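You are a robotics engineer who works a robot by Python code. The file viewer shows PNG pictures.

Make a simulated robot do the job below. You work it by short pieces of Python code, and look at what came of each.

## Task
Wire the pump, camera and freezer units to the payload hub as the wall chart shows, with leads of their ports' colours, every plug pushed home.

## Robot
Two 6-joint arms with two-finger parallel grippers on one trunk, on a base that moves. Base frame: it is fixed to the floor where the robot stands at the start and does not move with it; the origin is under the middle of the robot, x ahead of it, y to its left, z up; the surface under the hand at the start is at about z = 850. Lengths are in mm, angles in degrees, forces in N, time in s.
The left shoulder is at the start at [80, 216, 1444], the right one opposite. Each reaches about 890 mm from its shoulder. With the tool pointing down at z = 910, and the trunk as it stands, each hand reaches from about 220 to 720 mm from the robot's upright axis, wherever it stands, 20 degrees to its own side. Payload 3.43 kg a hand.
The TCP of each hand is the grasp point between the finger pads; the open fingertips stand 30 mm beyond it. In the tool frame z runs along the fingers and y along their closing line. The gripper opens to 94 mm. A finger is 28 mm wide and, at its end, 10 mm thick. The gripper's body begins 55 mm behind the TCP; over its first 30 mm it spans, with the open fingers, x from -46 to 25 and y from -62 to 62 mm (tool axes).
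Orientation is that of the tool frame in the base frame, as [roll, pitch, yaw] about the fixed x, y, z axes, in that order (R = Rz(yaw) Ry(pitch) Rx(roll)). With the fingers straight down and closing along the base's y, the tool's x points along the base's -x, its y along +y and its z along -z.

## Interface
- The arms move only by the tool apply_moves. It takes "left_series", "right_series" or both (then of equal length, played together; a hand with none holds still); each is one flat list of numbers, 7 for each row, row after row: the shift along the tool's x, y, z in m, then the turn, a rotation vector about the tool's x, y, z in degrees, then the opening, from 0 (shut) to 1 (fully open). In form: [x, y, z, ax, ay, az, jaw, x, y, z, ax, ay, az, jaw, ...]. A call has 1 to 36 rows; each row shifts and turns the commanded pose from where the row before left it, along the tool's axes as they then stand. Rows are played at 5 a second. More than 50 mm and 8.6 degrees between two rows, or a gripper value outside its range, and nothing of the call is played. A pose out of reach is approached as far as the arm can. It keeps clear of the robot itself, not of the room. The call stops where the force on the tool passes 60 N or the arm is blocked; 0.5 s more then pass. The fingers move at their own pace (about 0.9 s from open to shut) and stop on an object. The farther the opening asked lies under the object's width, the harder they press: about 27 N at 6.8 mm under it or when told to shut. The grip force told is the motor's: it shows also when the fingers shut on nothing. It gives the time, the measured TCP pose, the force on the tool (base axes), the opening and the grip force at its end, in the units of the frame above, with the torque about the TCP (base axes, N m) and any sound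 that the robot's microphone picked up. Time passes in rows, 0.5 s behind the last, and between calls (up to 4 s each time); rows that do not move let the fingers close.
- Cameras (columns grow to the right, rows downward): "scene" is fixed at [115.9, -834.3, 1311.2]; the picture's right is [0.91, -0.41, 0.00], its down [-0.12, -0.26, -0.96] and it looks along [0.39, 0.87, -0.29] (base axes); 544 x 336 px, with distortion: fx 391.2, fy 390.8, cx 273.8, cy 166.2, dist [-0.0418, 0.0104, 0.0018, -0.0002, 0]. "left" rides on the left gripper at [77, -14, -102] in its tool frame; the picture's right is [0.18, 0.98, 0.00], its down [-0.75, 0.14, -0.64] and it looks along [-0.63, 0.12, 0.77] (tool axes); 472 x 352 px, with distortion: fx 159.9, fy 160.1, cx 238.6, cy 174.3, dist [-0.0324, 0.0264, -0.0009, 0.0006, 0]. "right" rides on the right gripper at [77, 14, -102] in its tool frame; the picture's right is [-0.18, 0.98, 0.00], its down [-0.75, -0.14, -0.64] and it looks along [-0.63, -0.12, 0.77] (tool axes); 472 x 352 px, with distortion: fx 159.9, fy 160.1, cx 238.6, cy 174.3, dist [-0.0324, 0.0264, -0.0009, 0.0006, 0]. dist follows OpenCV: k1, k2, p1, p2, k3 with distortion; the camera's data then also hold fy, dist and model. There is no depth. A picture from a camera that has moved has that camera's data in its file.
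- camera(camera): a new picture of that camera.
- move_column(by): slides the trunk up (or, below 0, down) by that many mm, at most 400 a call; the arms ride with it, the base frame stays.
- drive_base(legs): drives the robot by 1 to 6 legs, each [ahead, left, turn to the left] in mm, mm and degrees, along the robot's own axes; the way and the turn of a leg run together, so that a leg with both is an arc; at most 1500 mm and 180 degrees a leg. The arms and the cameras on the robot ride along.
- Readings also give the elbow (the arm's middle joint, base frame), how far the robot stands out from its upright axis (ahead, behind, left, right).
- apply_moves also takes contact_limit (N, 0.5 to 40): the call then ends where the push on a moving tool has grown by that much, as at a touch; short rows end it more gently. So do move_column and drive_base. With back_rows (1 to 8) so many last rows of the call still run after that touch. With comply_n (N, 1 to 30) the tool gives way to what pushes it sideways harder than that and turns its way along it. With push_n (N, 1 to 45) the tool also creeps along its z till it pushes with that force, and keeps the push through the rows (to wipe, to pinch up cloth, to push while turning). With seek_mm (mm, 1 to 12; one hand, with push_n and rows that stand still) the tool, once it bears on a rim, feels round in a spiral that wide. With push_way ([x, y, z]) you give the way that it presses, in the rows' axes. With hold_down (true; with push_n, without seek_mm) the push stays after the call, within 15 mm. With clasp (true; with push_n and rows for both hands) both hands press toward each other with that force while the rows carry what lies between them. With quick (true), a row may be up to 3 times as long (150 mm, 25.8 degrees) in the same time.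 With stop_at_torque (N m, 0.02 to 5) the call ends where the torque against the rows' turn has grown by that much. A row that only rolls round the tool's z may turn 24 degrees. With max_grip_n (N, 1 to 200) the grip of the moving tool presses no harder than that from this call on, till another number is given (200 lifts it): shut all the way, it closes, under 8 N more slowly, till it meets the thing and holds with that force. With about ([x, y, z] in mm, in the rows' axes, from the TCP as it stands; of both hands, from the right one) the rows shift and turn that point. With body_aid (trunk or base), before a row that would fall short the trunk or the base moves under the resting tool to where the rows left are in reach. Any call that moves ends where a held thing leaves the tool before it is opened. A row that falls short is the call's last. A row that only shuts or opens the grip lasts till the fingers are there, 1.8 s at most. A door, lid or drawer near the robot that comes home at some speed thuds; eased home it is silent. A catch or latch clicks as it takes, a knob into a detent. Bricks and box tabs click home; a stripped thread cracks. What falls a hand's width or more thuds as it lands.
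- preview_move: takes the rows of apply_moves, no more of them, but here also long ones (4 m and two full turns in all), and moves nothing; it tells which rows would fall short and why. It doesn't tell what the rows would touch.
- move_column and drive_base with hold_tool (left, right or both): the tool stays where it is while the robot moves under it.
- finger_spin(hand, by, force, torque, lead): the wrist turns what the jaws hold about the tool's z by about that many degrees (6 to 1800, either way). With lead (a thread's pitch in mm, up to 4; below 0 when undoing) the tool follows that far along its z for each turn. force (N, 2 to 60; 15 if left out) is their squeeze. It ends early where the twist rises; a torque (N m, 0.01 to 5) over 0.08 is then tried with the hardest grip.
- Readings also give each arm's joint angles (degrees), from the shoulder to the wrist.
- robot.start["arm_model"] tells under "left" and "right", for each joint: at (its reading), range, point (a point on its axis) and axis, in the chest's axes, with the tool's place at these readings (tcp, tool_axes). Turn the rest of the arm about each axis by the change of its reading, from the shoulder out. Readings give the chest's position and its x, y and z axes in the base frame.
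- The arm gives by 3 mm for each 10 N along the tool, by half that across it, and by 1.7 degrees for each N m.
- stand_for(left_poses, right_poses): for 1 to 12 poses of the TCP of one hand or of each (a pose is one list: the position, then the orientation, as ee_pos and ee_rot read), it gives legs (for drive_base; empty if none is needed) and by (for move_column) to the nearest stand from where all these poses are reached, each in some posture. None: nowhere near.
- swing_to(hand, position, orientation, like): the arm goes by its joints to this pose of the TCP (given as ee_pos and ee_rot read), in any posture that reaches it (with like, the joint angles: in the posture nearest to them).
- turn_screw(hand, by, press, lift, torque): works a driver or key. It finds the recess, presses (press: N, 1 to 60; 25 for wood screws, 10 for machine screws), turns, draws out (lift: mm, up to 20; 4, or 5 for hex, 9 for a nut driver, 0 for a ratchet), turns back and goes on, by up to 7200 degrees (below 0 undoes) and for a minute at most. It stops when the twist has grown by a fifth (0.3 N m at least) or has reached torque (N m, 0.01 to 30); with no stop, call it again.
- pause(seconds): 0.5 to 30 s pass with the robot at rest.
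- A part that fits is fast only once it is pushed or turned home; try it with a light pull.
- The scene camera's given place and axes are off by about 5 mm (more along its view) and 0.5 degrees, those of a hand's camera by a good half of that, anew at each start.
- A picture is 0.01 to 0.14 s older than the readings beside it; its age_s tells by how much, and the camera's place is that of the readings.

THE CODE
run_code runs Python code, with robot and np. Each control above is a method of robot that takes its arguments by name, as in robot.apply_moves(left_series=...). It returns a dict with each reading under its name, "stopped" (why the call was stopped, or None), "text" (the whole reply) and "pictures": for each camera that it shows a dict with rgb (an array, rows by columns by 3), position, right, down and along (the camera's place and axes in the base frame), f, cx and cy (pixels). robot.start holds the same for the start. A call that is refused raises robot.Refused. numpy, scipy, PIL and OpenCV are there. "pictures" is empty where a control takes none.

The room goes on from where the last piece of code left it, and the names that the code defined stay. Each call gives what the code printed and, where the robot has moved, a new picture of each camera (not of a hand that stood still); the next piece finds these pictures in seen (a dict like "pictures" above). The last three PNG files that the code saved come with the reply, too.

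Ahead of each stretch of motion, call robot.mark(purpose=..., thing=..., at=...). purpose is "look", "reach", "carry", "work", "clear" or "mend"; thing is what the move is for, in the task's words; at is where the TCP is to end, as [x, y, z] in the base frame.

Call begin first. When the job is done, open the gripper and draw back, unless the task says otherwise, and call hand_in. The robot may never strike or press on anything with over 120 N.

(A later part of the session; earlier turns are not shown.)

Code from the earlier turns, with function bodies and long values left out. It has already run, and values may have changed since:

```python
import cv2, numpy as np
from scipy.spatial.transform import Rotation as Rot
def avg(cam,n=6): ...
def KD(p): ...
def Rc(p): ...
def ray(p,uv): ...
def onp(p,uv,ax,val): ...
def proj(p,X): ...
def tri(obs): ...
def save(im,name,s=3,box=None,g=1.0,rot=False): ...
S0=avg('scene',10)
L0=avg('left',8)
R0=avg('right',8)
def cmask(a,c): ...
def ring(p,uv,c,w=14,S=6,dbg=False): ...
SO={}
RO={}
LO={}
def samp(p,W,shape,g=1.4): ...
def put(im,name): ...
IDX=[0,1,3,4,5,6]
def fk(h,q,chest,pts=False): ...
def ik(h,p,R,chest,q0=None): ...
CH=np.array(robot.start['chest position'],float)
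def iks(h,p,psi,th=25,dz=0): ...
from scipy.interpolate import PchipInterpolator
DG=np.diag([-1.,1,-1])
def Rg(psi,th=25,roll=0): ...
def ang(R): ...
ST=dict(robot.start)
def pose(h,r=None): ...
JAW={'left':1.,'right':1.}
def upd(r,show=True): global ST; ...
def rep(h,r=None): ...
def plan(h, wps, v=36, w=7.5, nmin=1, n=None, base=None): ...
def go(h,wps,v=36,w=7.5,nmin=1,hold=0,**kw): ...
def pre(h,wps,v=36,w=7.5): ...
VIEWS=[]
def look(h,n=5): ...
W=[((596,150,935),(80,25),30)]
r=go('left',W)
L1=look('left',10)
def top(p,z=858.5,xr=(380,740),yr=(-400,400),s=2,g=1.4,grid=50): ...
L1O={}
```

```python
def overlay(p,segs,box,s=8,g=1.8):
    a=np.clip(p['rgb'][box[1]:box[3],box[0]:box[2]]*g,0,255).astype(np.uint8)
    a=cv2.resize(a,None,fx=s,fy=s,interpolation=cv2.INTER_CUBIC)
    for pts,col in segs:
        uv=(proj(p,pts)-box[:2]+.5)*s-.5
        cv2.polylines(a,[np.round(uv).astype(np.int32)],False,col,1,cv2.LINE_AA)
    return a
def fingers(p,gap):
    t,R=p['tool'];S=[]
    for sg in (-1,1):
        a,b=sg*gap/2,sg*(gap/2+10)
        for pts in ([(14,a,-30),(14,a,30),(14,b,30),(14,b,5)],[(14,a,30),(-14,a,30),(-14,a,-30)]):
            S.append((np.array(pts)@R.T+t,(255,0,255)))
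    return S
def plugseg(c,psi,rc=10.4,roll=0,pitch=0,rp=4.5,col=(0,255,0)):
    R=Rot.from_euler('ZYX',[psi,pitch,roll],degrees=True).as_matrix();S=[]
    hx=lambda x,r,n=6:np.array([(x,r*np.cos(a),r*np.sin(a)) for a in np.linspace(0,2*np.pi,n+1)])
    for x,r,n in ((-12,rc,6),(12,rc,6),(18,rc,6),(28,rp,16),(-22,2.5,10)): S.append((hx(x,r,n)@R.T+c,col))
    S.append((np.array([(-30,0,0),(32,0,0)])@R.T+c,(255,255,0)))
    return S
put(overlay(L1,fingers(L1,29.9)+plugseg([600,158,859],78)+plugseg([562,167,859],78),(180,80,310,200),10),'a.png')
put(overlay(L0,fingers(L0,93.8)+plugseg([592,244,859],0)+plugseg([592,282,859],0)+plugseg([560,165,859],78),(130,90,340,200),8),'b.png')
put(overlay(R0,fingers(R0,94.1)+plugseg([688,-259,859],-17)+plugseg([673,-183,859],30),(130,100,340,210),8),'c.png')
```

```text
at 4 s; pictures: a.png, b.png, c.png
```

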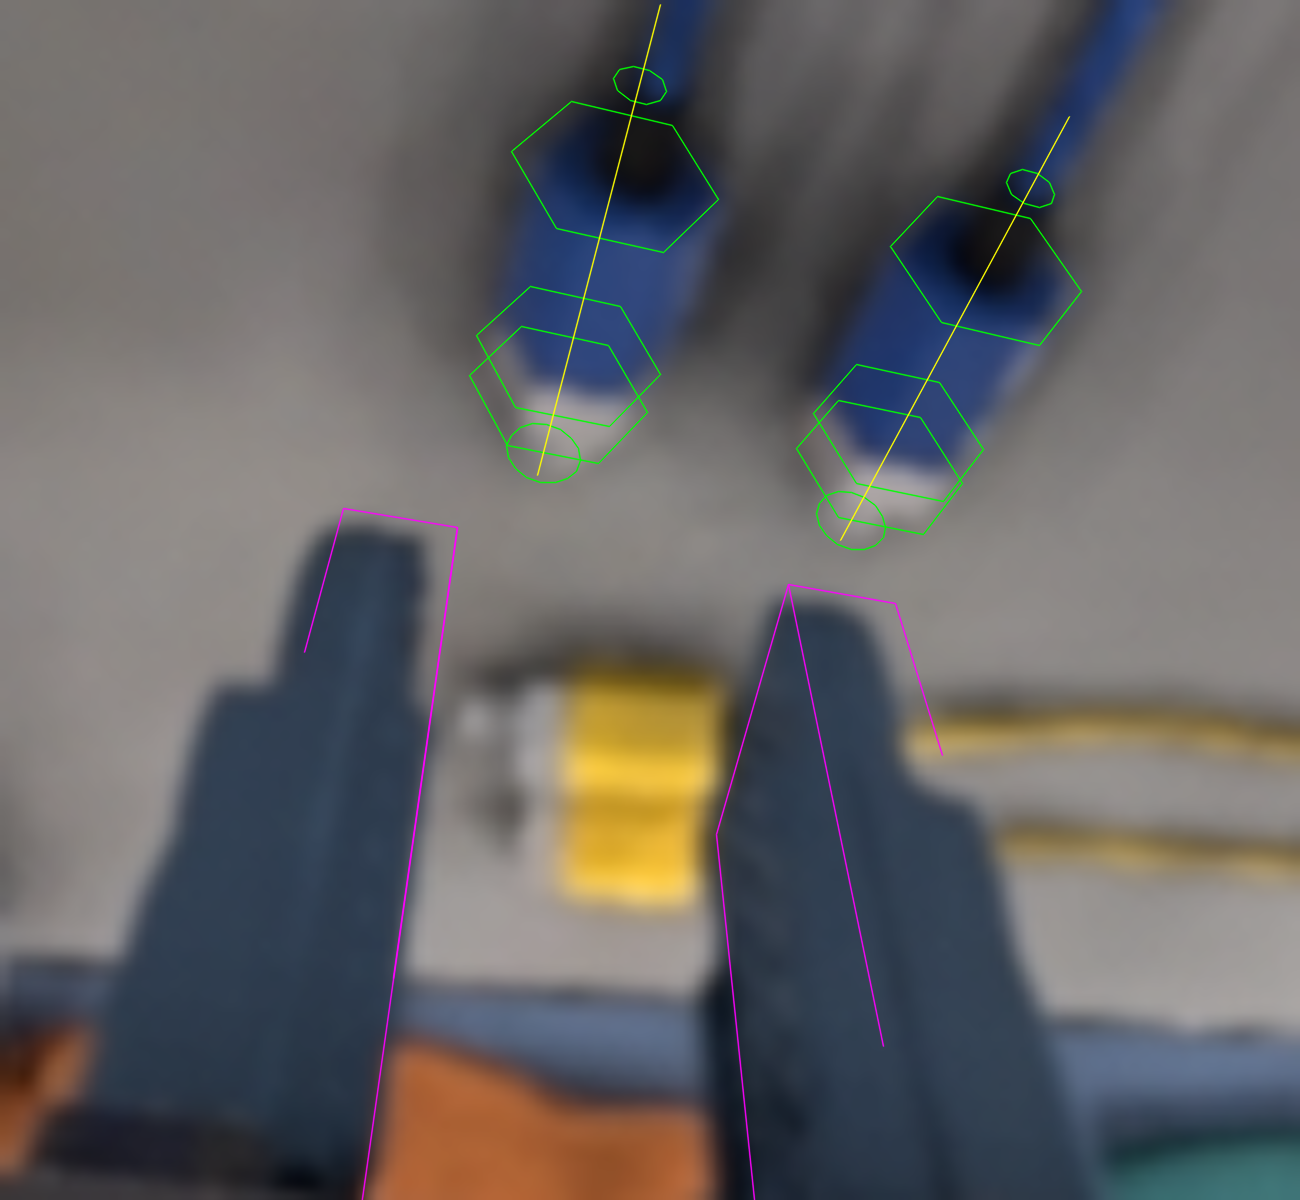

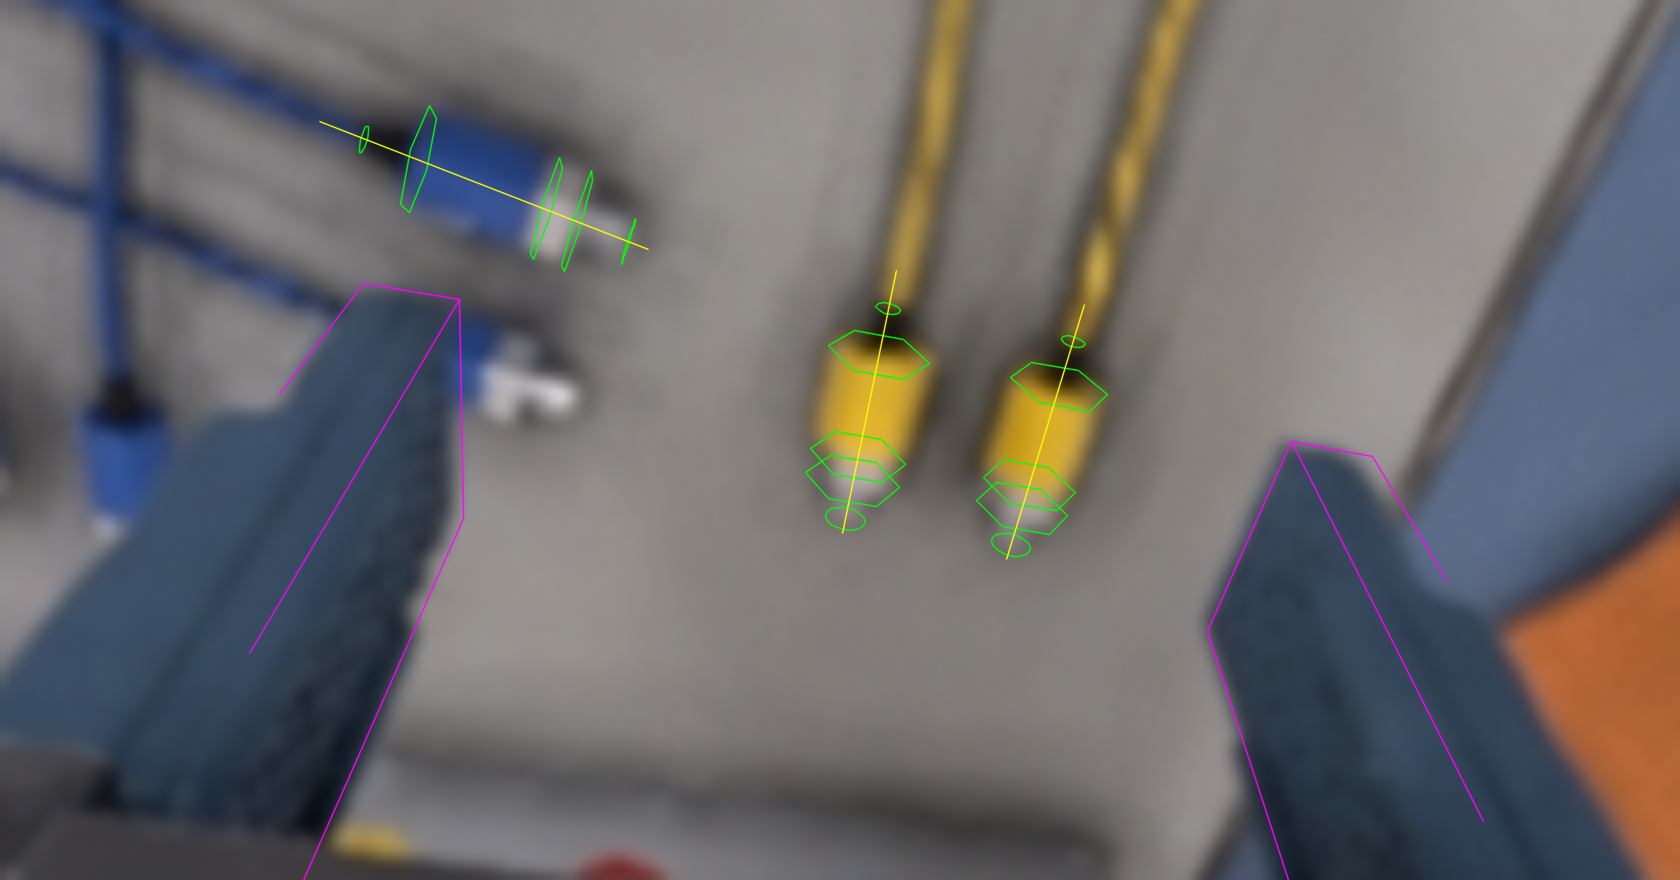

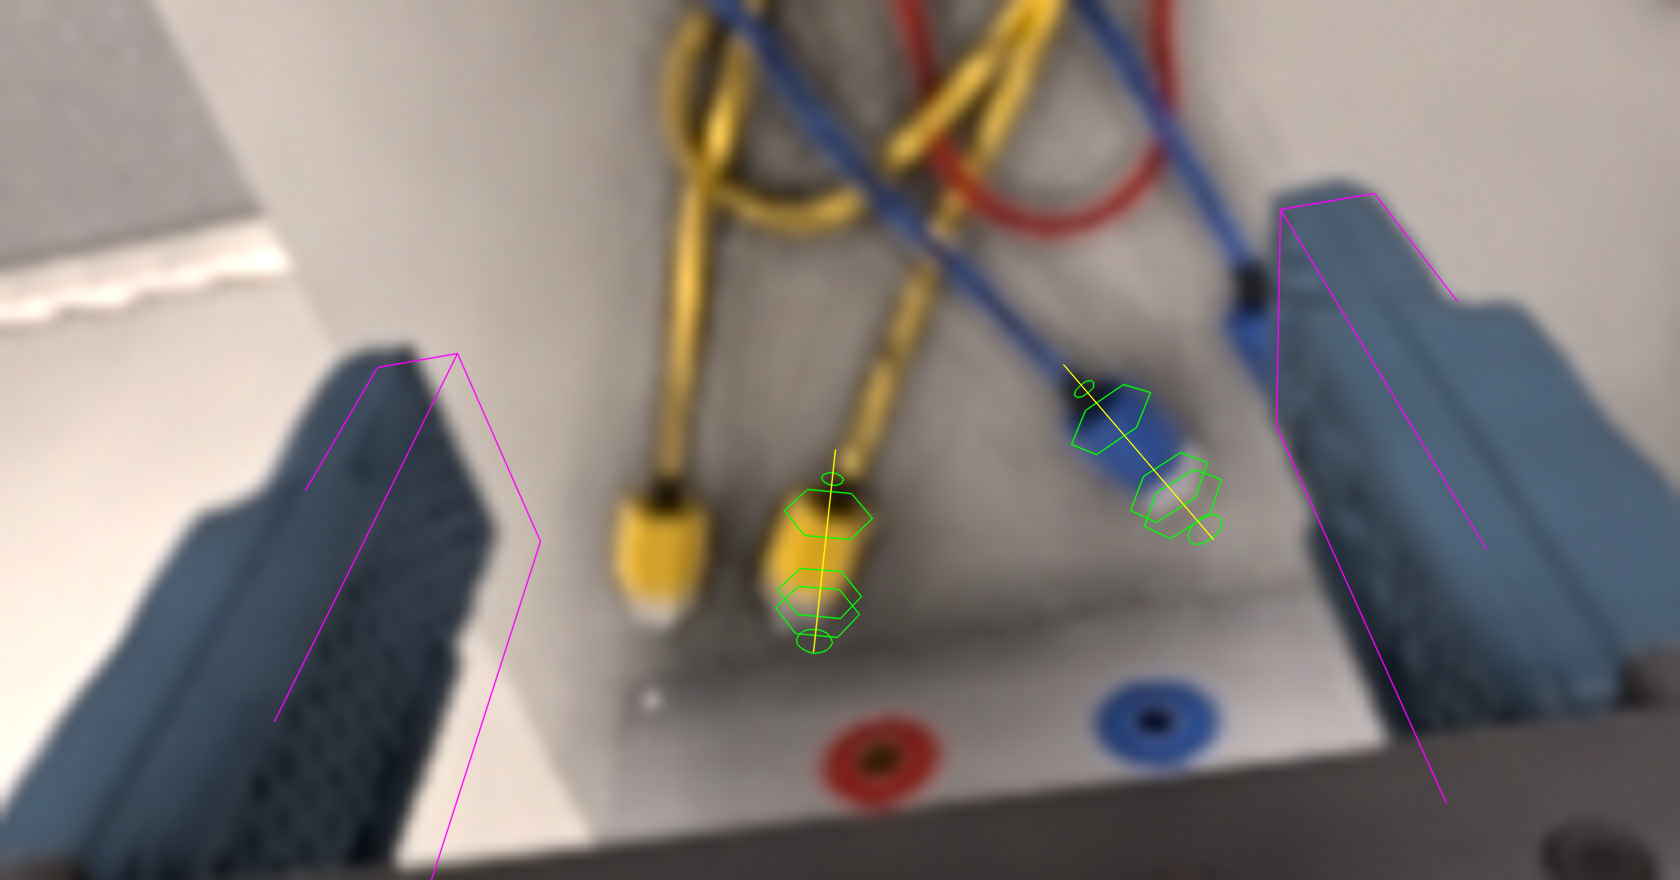

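```python
def hd(psi): return np.array([np.cos(np.radians(psi)),np.sin(np.radians(psi)),0])
c=np.array([597.8,157.5,0])-12*hd(78)
r=go('left',[((c[0],c[1],889),(78,25),29)],v=18)
r=go('left',[((c[0],c[1],880),(78,25),29)],v=1.5,contact_limit=2)
print(r['text'])
L2=look('left');put(overlay(L2,fingers(L2,ST['left_finger_gap'])+plugseg([598.5,157.5,859],78),(170,70,310,200),9),'a.png')
```

```text
left t 5.6 p [598.2 145.7 889.2] ang [77.9 25.1 -0.3] F [0.3, 0.3, 0.3] M [0.0, -0.03, 0.03] gap 29.0 0.0 q [-17.3, 29.6, 0.0, 53.9, -25.0, -86.2, 97.5] stop None
  rows 4 err [ 2.9 -0.1  0.2] [-0.1  0.1 -0.3]
left t 7.4 p [595.7 144.6 882.8] ang [77.9 25.1 -0.2] F [0.2, 0.1, 1.2] M [0.0, 0.02, -0.02] gap 29.0 0.4 q [-17.3, 29.6, 0.0, 52.9, -25.0, -85.4, 98.0] stop stopped in row 6 (left hand): the force on the tool changed by as much as was asked; the commanded pose now lies on the row's line, as far along as the tool got
  rows 8 err [ 0.4 -1.2  2.8] [-0.1  0.1 -0.2]
time: 7.4
left_ee_pos: [595.7, 144.6, 882.8]
left_ee_rot: [-179.8, 25.1, -102.0]
left_force: [0.2, 0.1, 1.2]
left_moment: [0.0, 0.02, -0.02]
left_finger_gap: 29.0
left_finger_force: 0.4
left_joint angles: [-17.3, 29.6, 0.0, 52.9, -25.0, -85.4, 98.0]
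left_elbow: [277.1, 152.5, 1149.5]
right_ee_pos: [582.1, -226.9, 998.2]
right_ee_rot: [-179.9, 0.0, -180.0]
right_force: [0.3, 0.5, -1.0]
right_moment: [0.0, -0.01, 0.0]
right_finger_gap: 94.1
right_finger_force: 0.1
right_joint angles: [1.3, 25.9, 0.0, 83.6, 0.0, -109.5, -1.3]
right_elbow: [269.7, -221.0, 1133.8]
left joints allow a turn about the tool's z of: [270.0, -70.0]
trunk travel left (down, up): [-775.0, 65.0]
robot x, y, heading: [0.9, 0.8, -0.0]
stands out: [643.0, 332.0, 304.0, 305.0]
chest position: [0.3, 0.4, 1444.5]
chest axes: [[1.0, 0.0, -0.0001], [0.0, 1.0, 0.0], [0.0001, 0.0, 1.0]]
stopped in row 6 (left hand): the force on the tool changed by as much as was asked; the commanded pose now lies on the row's line, as far along as the tool got
at 7 s; pictures: scene, left, a.png
```

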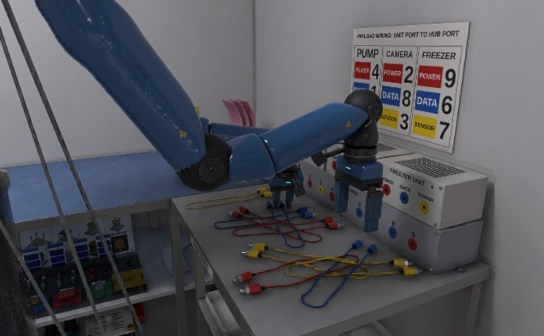

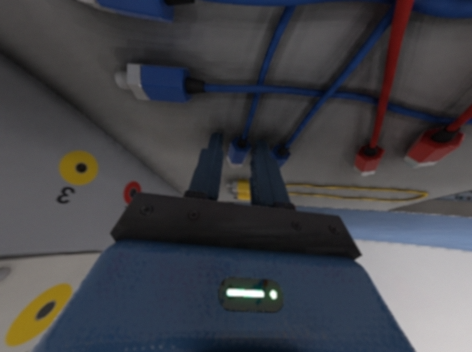

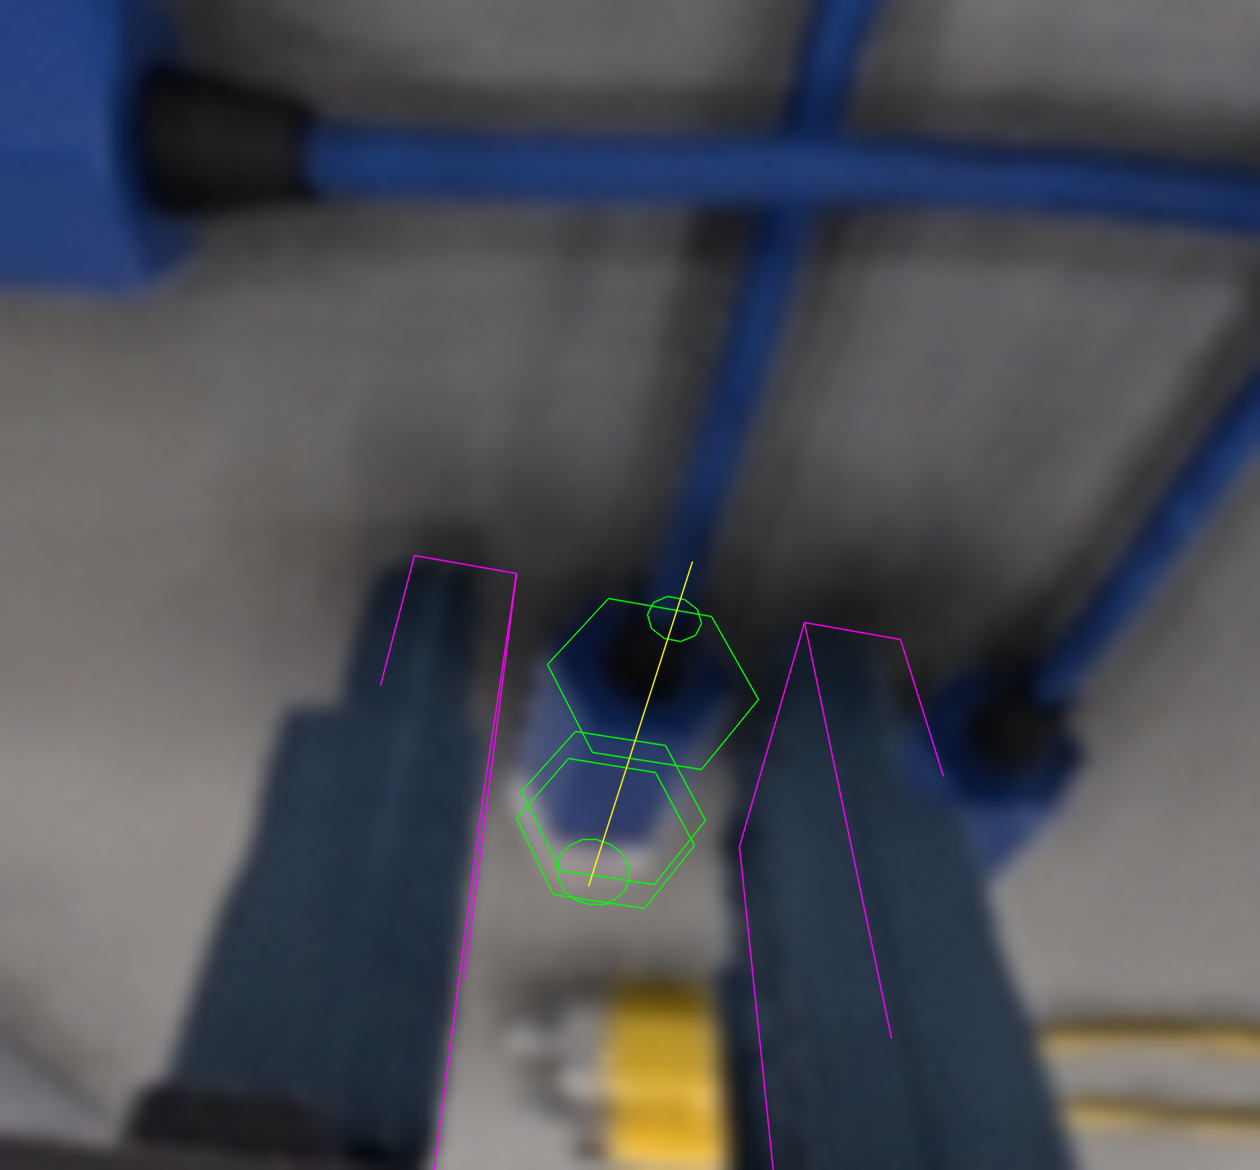

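```python
Qs=[[2.5,19.7,93.3,0,-113,-2.5],[-16.7,28.3,64.6,-25.0,-95.8,94.8],[-17.3,29.6,53.9,-25.0,-86.2,97.5],[-17.3,29.6,52.9,-25.0,-85.4,98.0]]
for q in Qs:
    p,R=fk('left',q,CH);print('fk',p,ang(R))
for p in (L0,L1,L2):
    t,R=p['tool'];print('tool',t,ang(R).round(2).tolist(),'cam->tcp',p['position']-R@np.array([77,-14,-102.]),(R.T@Rc(p)).T.round(4).tolist())
a=robot.camera(camera='left');b=robot.camera(camera='left');print(a['pictures']['left']['position'].tolist(),b['pictures']['left']['position'].tolist(),a.keys())
print(ST['left_ee_pos'],ST['left_joint angles'])
put(overlay(L2,plugseg([637,90,858.3],-4,rc=9.6)+plugseg([561,165,858.3],78,rc=9.6),(100,40,240,120),10),'a.png')
```

```text
fk [ 543.6  236.3 1001. ] [ 0.  0. -0.]
fk [595.4 151.6 936.7] [80.1 25.1  0.3]
fk [597.6 145.5 889.6] [77.9 25.  -0.1]
fk [596.  146.  884.1] [78.  25.  -0.1]
tool [ 543.1  235.4 1000.2] [-0.0, 0.1, -0.1] cam->tcp [543.  235.2 998. ] [[0.1839, 0.9829, -0.0019], [-0.7541, 0.1398, -0.6416], [-0.6304, 0.1194, 0.767]]
tool [594.  150.9 934.8] [80.13, 25.1, 0.27] cam->tcp [595.1 151.7 933.8] [[0.1835, 0.983, -0.0013], [-0.7537, 0.14, -0.6422], [-0.6312, 0.1188, 0.7666]]
tool [595.7 144.6 882.8] [77.92, 25.1, -0.18] cam->tcp [597.6 144.9 881.8] [[0.1827, 0.9832, -0.0001], [-0.7554, 0.1404, -0.64], [-0.6292, 0.117, 0.7683]]
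[587.4, 31.5, 941.5] [587.4, 31.5, 941.5] dict_keys(['stopped', 'text', 'taken', 'pictures'])
[595.7, 144.6, 882.8] [-17.3, 29.6, 0.0, 52.9, -25.0, -85.4, 98.0]
at 7 s; pictures: a.png
```

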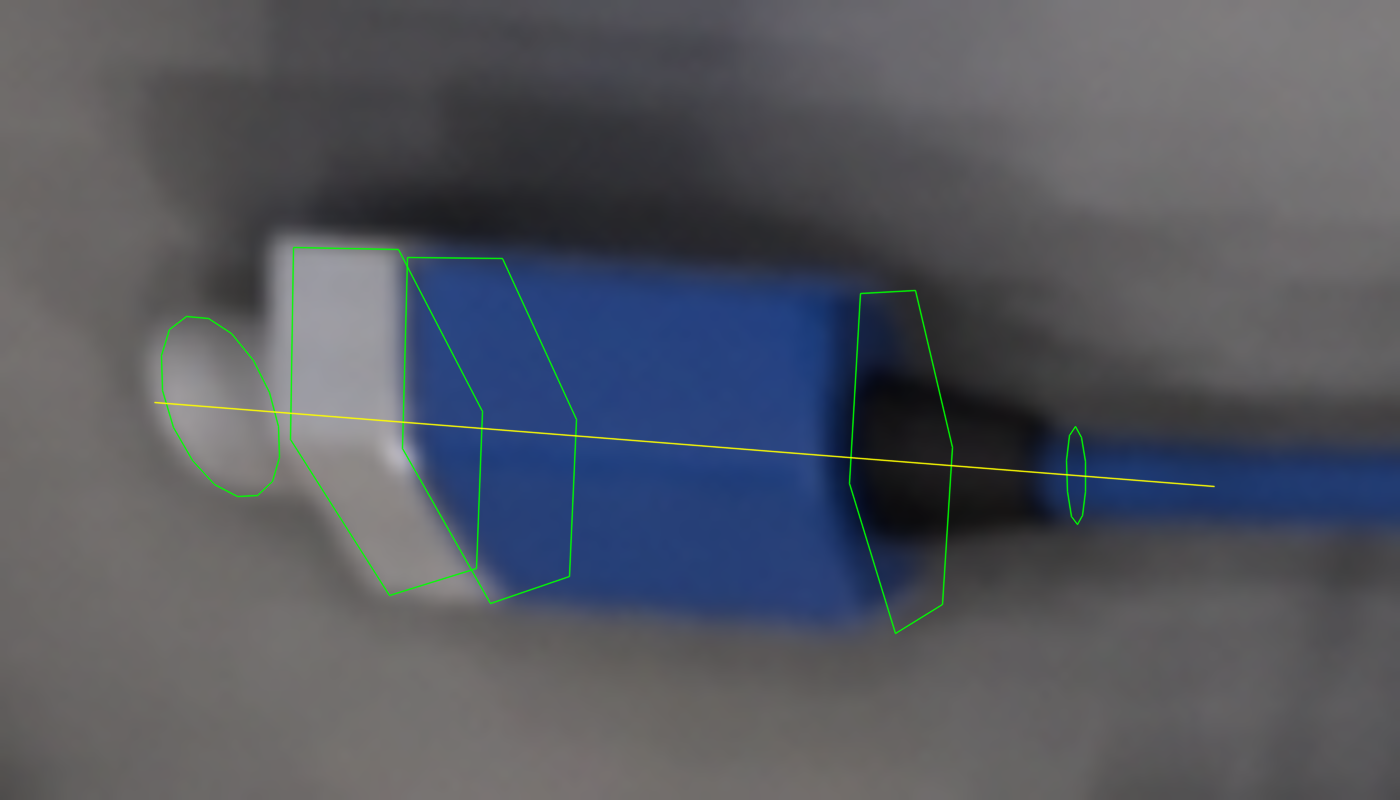

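```python
def pose(h,r=None):
    r=r or ST
    p=np.array(r[h+'_ee_pos'],float);R=Rot.from_euler('xyz',r[h+'_ee_rot'],degrees=True).as_matrix()
    ch=np.array([0.4,0.4,round(r['chest position'][2],1)])
    pf,Rf=fk(h,[r[h+'_joint angles'][i] for i in IDX],ch);pf=pf-[0.4,0.6,1.3]
    U,_,Vt=np.linalg.svd(.7*Rf+.3*R)
    return .7*pf+.3*p,U@Vt
for p,q,e in ((L0,Qs[0],None),(L1,Qs[1],None),(L2,Qs[3],None),(R0,[1.3,25.85,83.65,0,-109.53,-1.3],None)):
    pf,Rf=fk(p['hand'],q,np.array([.4,.4,1444.5]));t,R=p['tool'];U,_,Vt=np.linalg.svd(.7*Rf+.3*R);p['tool']=(.7*(pf-[.4,.6,1.3])+.3*t,U@Vt)
p,R=pose('left');print(p)
g=p-1.5*hd(78)+[0.6,0,1.3]
r=go('left',[(g,(78,25),27)])
def grip(h,mm=0):
    r=upd(robot.apply_moves(**{h+'_series':[0,0,0,0,0,0,mm/94.]}));JAW[h]=mm/94.;rep(h);return r
r=grip('left',0)
L3=look('left');put(overlay(L3,fingers(L3,ST['left_finger_gap']),(170,70,310,200),9),'a.png')
```

```text
[595.5 145.1 882.8]
left t 8.4 p [597.  144.1 884.3] ang [78.  25.1 -0.1] F [0.5, -0.5, 0.3] M [-0.02, 0.01, 0.02] gap 26.7 0.1 q [-17.4, 29.8, 0.0, 52.9, -25.0, -85.6, 98.0] stop None
  rows 2 err [1.1 0.4 0.1] [-0.   0.1 -0.1]
left t 9.2 p [597.  144.1 883.6] ang [78.  25.1  0.1] F [0.1, 0.1, 1.0] M [0.02, 0.03, 0.01] gap 18.1 27.3 q [-17.4, 29.9, 0.0, 52.6, -25.0, -85.5, 98.0] stop None
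at 11 s; pictures: scene, left, a.png
```

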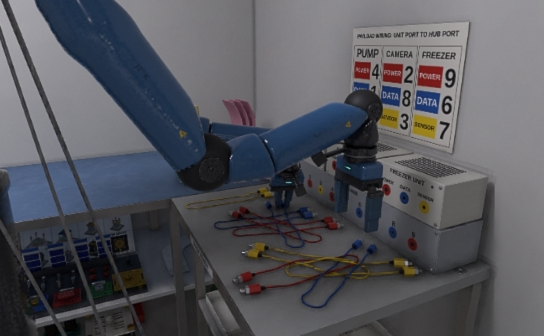

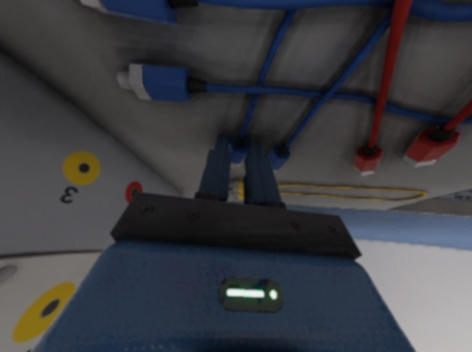

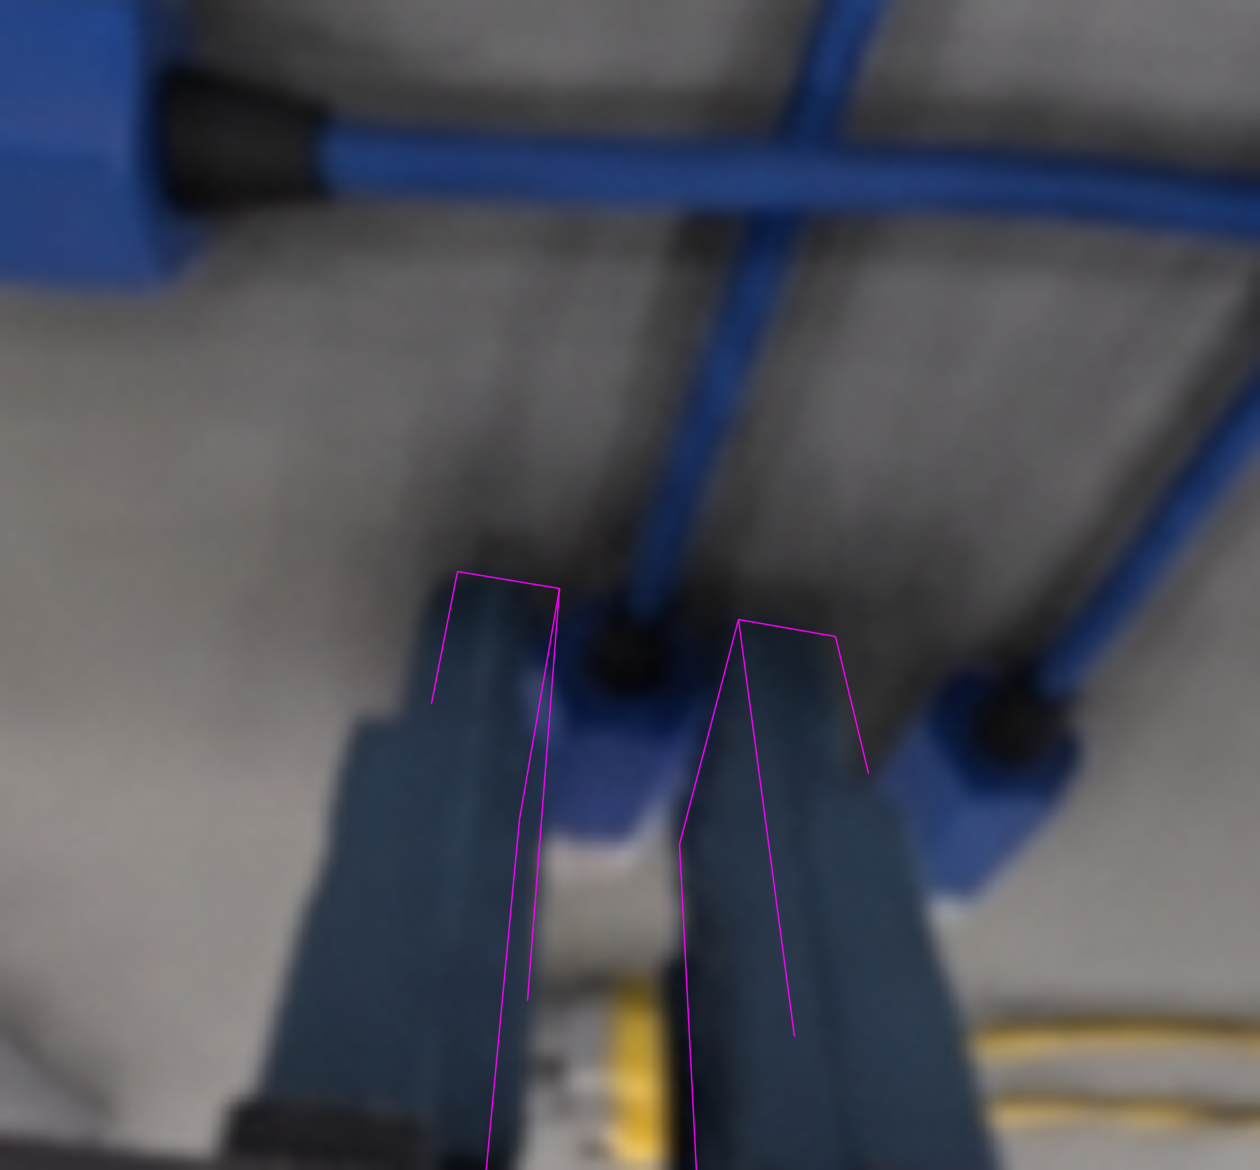

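```python
robot.mark(purpose='carry',thing='blue lead, plug for hub port 1',at=[694,270,917])
W=[((602,163,898),(74,25),None),((630,212,914),(40,25),None),((660,270,917.5),(0,25),None)]
r=go('left',W,v=26)
L4=look('left');save(L4,'l.png',3,g=1.6,rot=True)
put(overlay(L4,fingers(L4,ST['left_finger_gap']),(170,100,310,210),9),'a.png')
```

```text
left t 14.0 p [659.3 269.2 918.5] ang [-0.  25.1 -0.2] F [0.1, 0.3, 0.3] M [-0.03, 0.04, 0.0] gap 18.1 26.2 q [6.3, 23.2, 0.0, 69.7, 3.1, -68.0, -6.8] stop None
  rows 12 err [-0.7 -0.8  1. ] [-0.   0.1 -0.2]
at 14 s; pictures: scene, left, l.png, a.png
```

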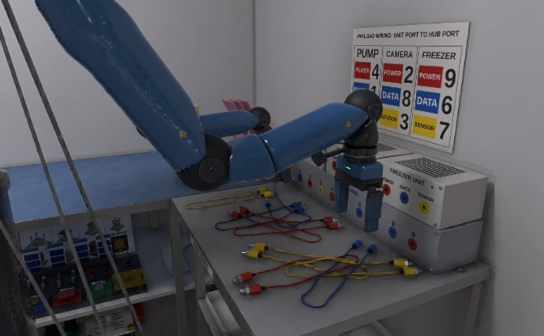

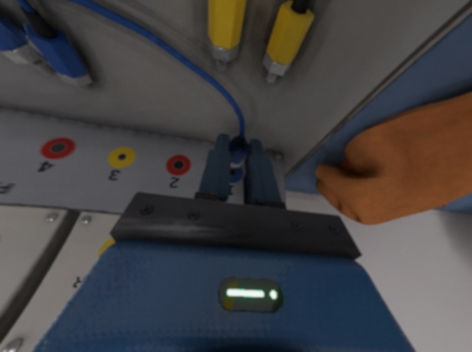

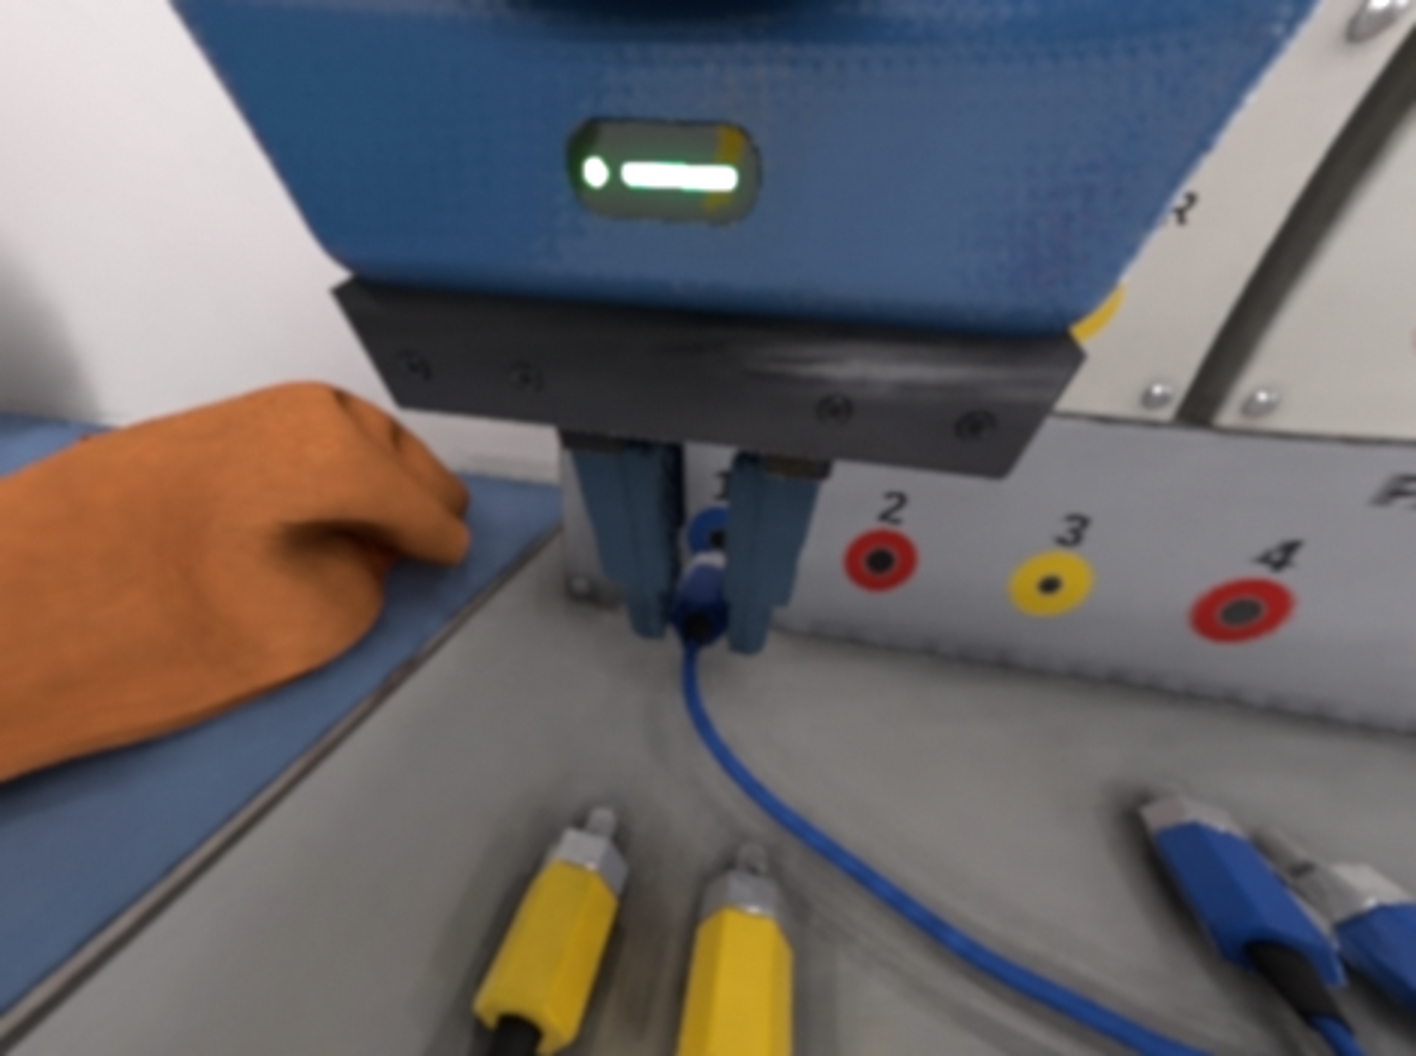

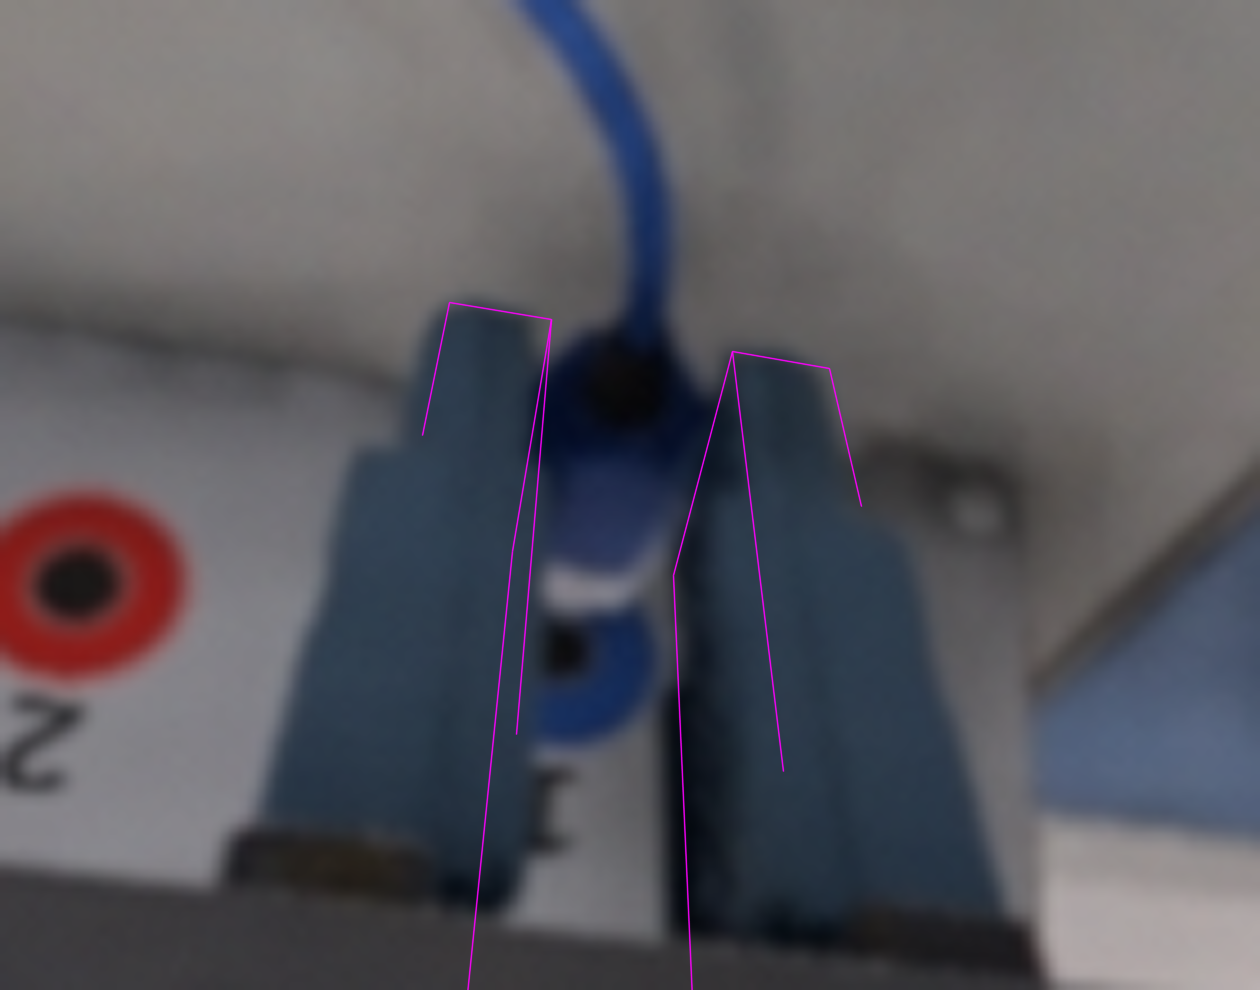

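```python
PORT={1:('b',270,892),2:('r',205,892),3:('y',140,892),4:('r',76,892),5:('y',11,892),6:('b',-53,892),7:('y',-118,892),8:('b',-183,892),9:('r',-248,892),
'PP':('r',292,990),'PD':('b',231,990),'PS':('y',170,990),'CP':('r',73,990),'CD':('b',12,990),'CS':('y',-50,990),'FP':('r',-145,990),'FD':('b',-206,990),'FS':('y',-268,990)}
PX={k:np.array([724.,v[1],v[2]]) for k,v in PORT.items()}
circ=lambda X,r=15:X+np.array([(0,r*np.cos(a),r*np.sin(a)) for a in np.linspace(0,2*np.pi,24,endpoint=False)])
OBS=[]
def addring(p,k,uv=None):
    c=proj(p,circ(PX[k]));w=int(np.abs(c-c.mean(0)).max()*1.25+3)
    e=ring(p,c.mean(0) if uv is None else uv,PORT[k][0],w);OBS.append((p,k,e[2][::max(1,len(e[2])//24)]));print(k,e[0],e[0]-c.mean(0),np.array(e[1]))
for p,O in ((S0,SO),(R0,RO),(L0,LO),(L1,L1O)):
    for k,v in O.items(): OBS.append((p,k,v[2][::max(1,len(v[2])//24)]))
for k in (2,3,4): addring(L4,k)
addring(L2,3);addring(L3,3)
def blob(p,uv,w=4,S=8):
    g=cv2.resize(p['rgb'].max(2).astype(np.float32),None,fx=S,fy=S,interpolation=cv2.INTER_CUBIC)
    for _ in range(3):
        U,V=[int(round((a+.5)*S-.5)) for a in uv];a=g[V-w*S:V+w*S+1,U-w*S:U+w*S+1]
        yy,xx=np.mgrid[-w*S:w*S+1,-w*S:w*S+1];rr=np.hypot(xx,yy)
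        bg=np.median(a[(rr>w*S*.85)&(rr<w*S)]);m=np.clip((bg+a[rr<w*S*.6].min())/2-a,0,None)*(rr<w*S)
        uv=((U+(m*xx).sum()/m.sum()+.5)/S-.5,(V+(m*yy).sum()/m.sum()+.5)/S-.5)
    return np.array(uv)
SCR={'left':[blob(L0,u,6) for u in ((146,209),(193,215),(296,226),(333,229))],'right':[blob(R0,u,6) for u in ((128,230),(168,225),(279,213),(330,208))]}
print(SCR)
A=np.vstack([overlay(L4,[],(120,190,360,245),6,3),overlay(R0,[],(110,190,350,245),6,3)])
put(A,'a.png')
print(blob(L4,(239,142.6),5),blob(L3,(239.6,142.6),5))
put(overlay(L4,[],(215,125,265,190),16,3.0),'b.png')
```

```text
2 [178.  164.9] [ 0.3 -1.1] [20.1 24.1]
3 [121.2 157. ] [ 1.4 -0.4] [19.6 27.2]
4 [ 57.5 148.1] [2.7 0.4] [19.9 34.4]
3 [ 78.1 167.5] [-2.7 -0.6] [33.4 38.1]
3 [ 81.1 167.6] [-0.5 -1.1] [33.1 36.8]
{'left': [array([147.3, 209.6]), array([193.9, 215.3]), array([296.7, 227.1]), array([331.7, 229.5])], 'right': [array([129.9, 228.7]), array([169.1, 225.2]), array([278.7, 214. ]), array([329.9, 207.7])]}
[239.5 143.2] [240.  142.9]
at 14 s; pictures: a.png, b.png
```

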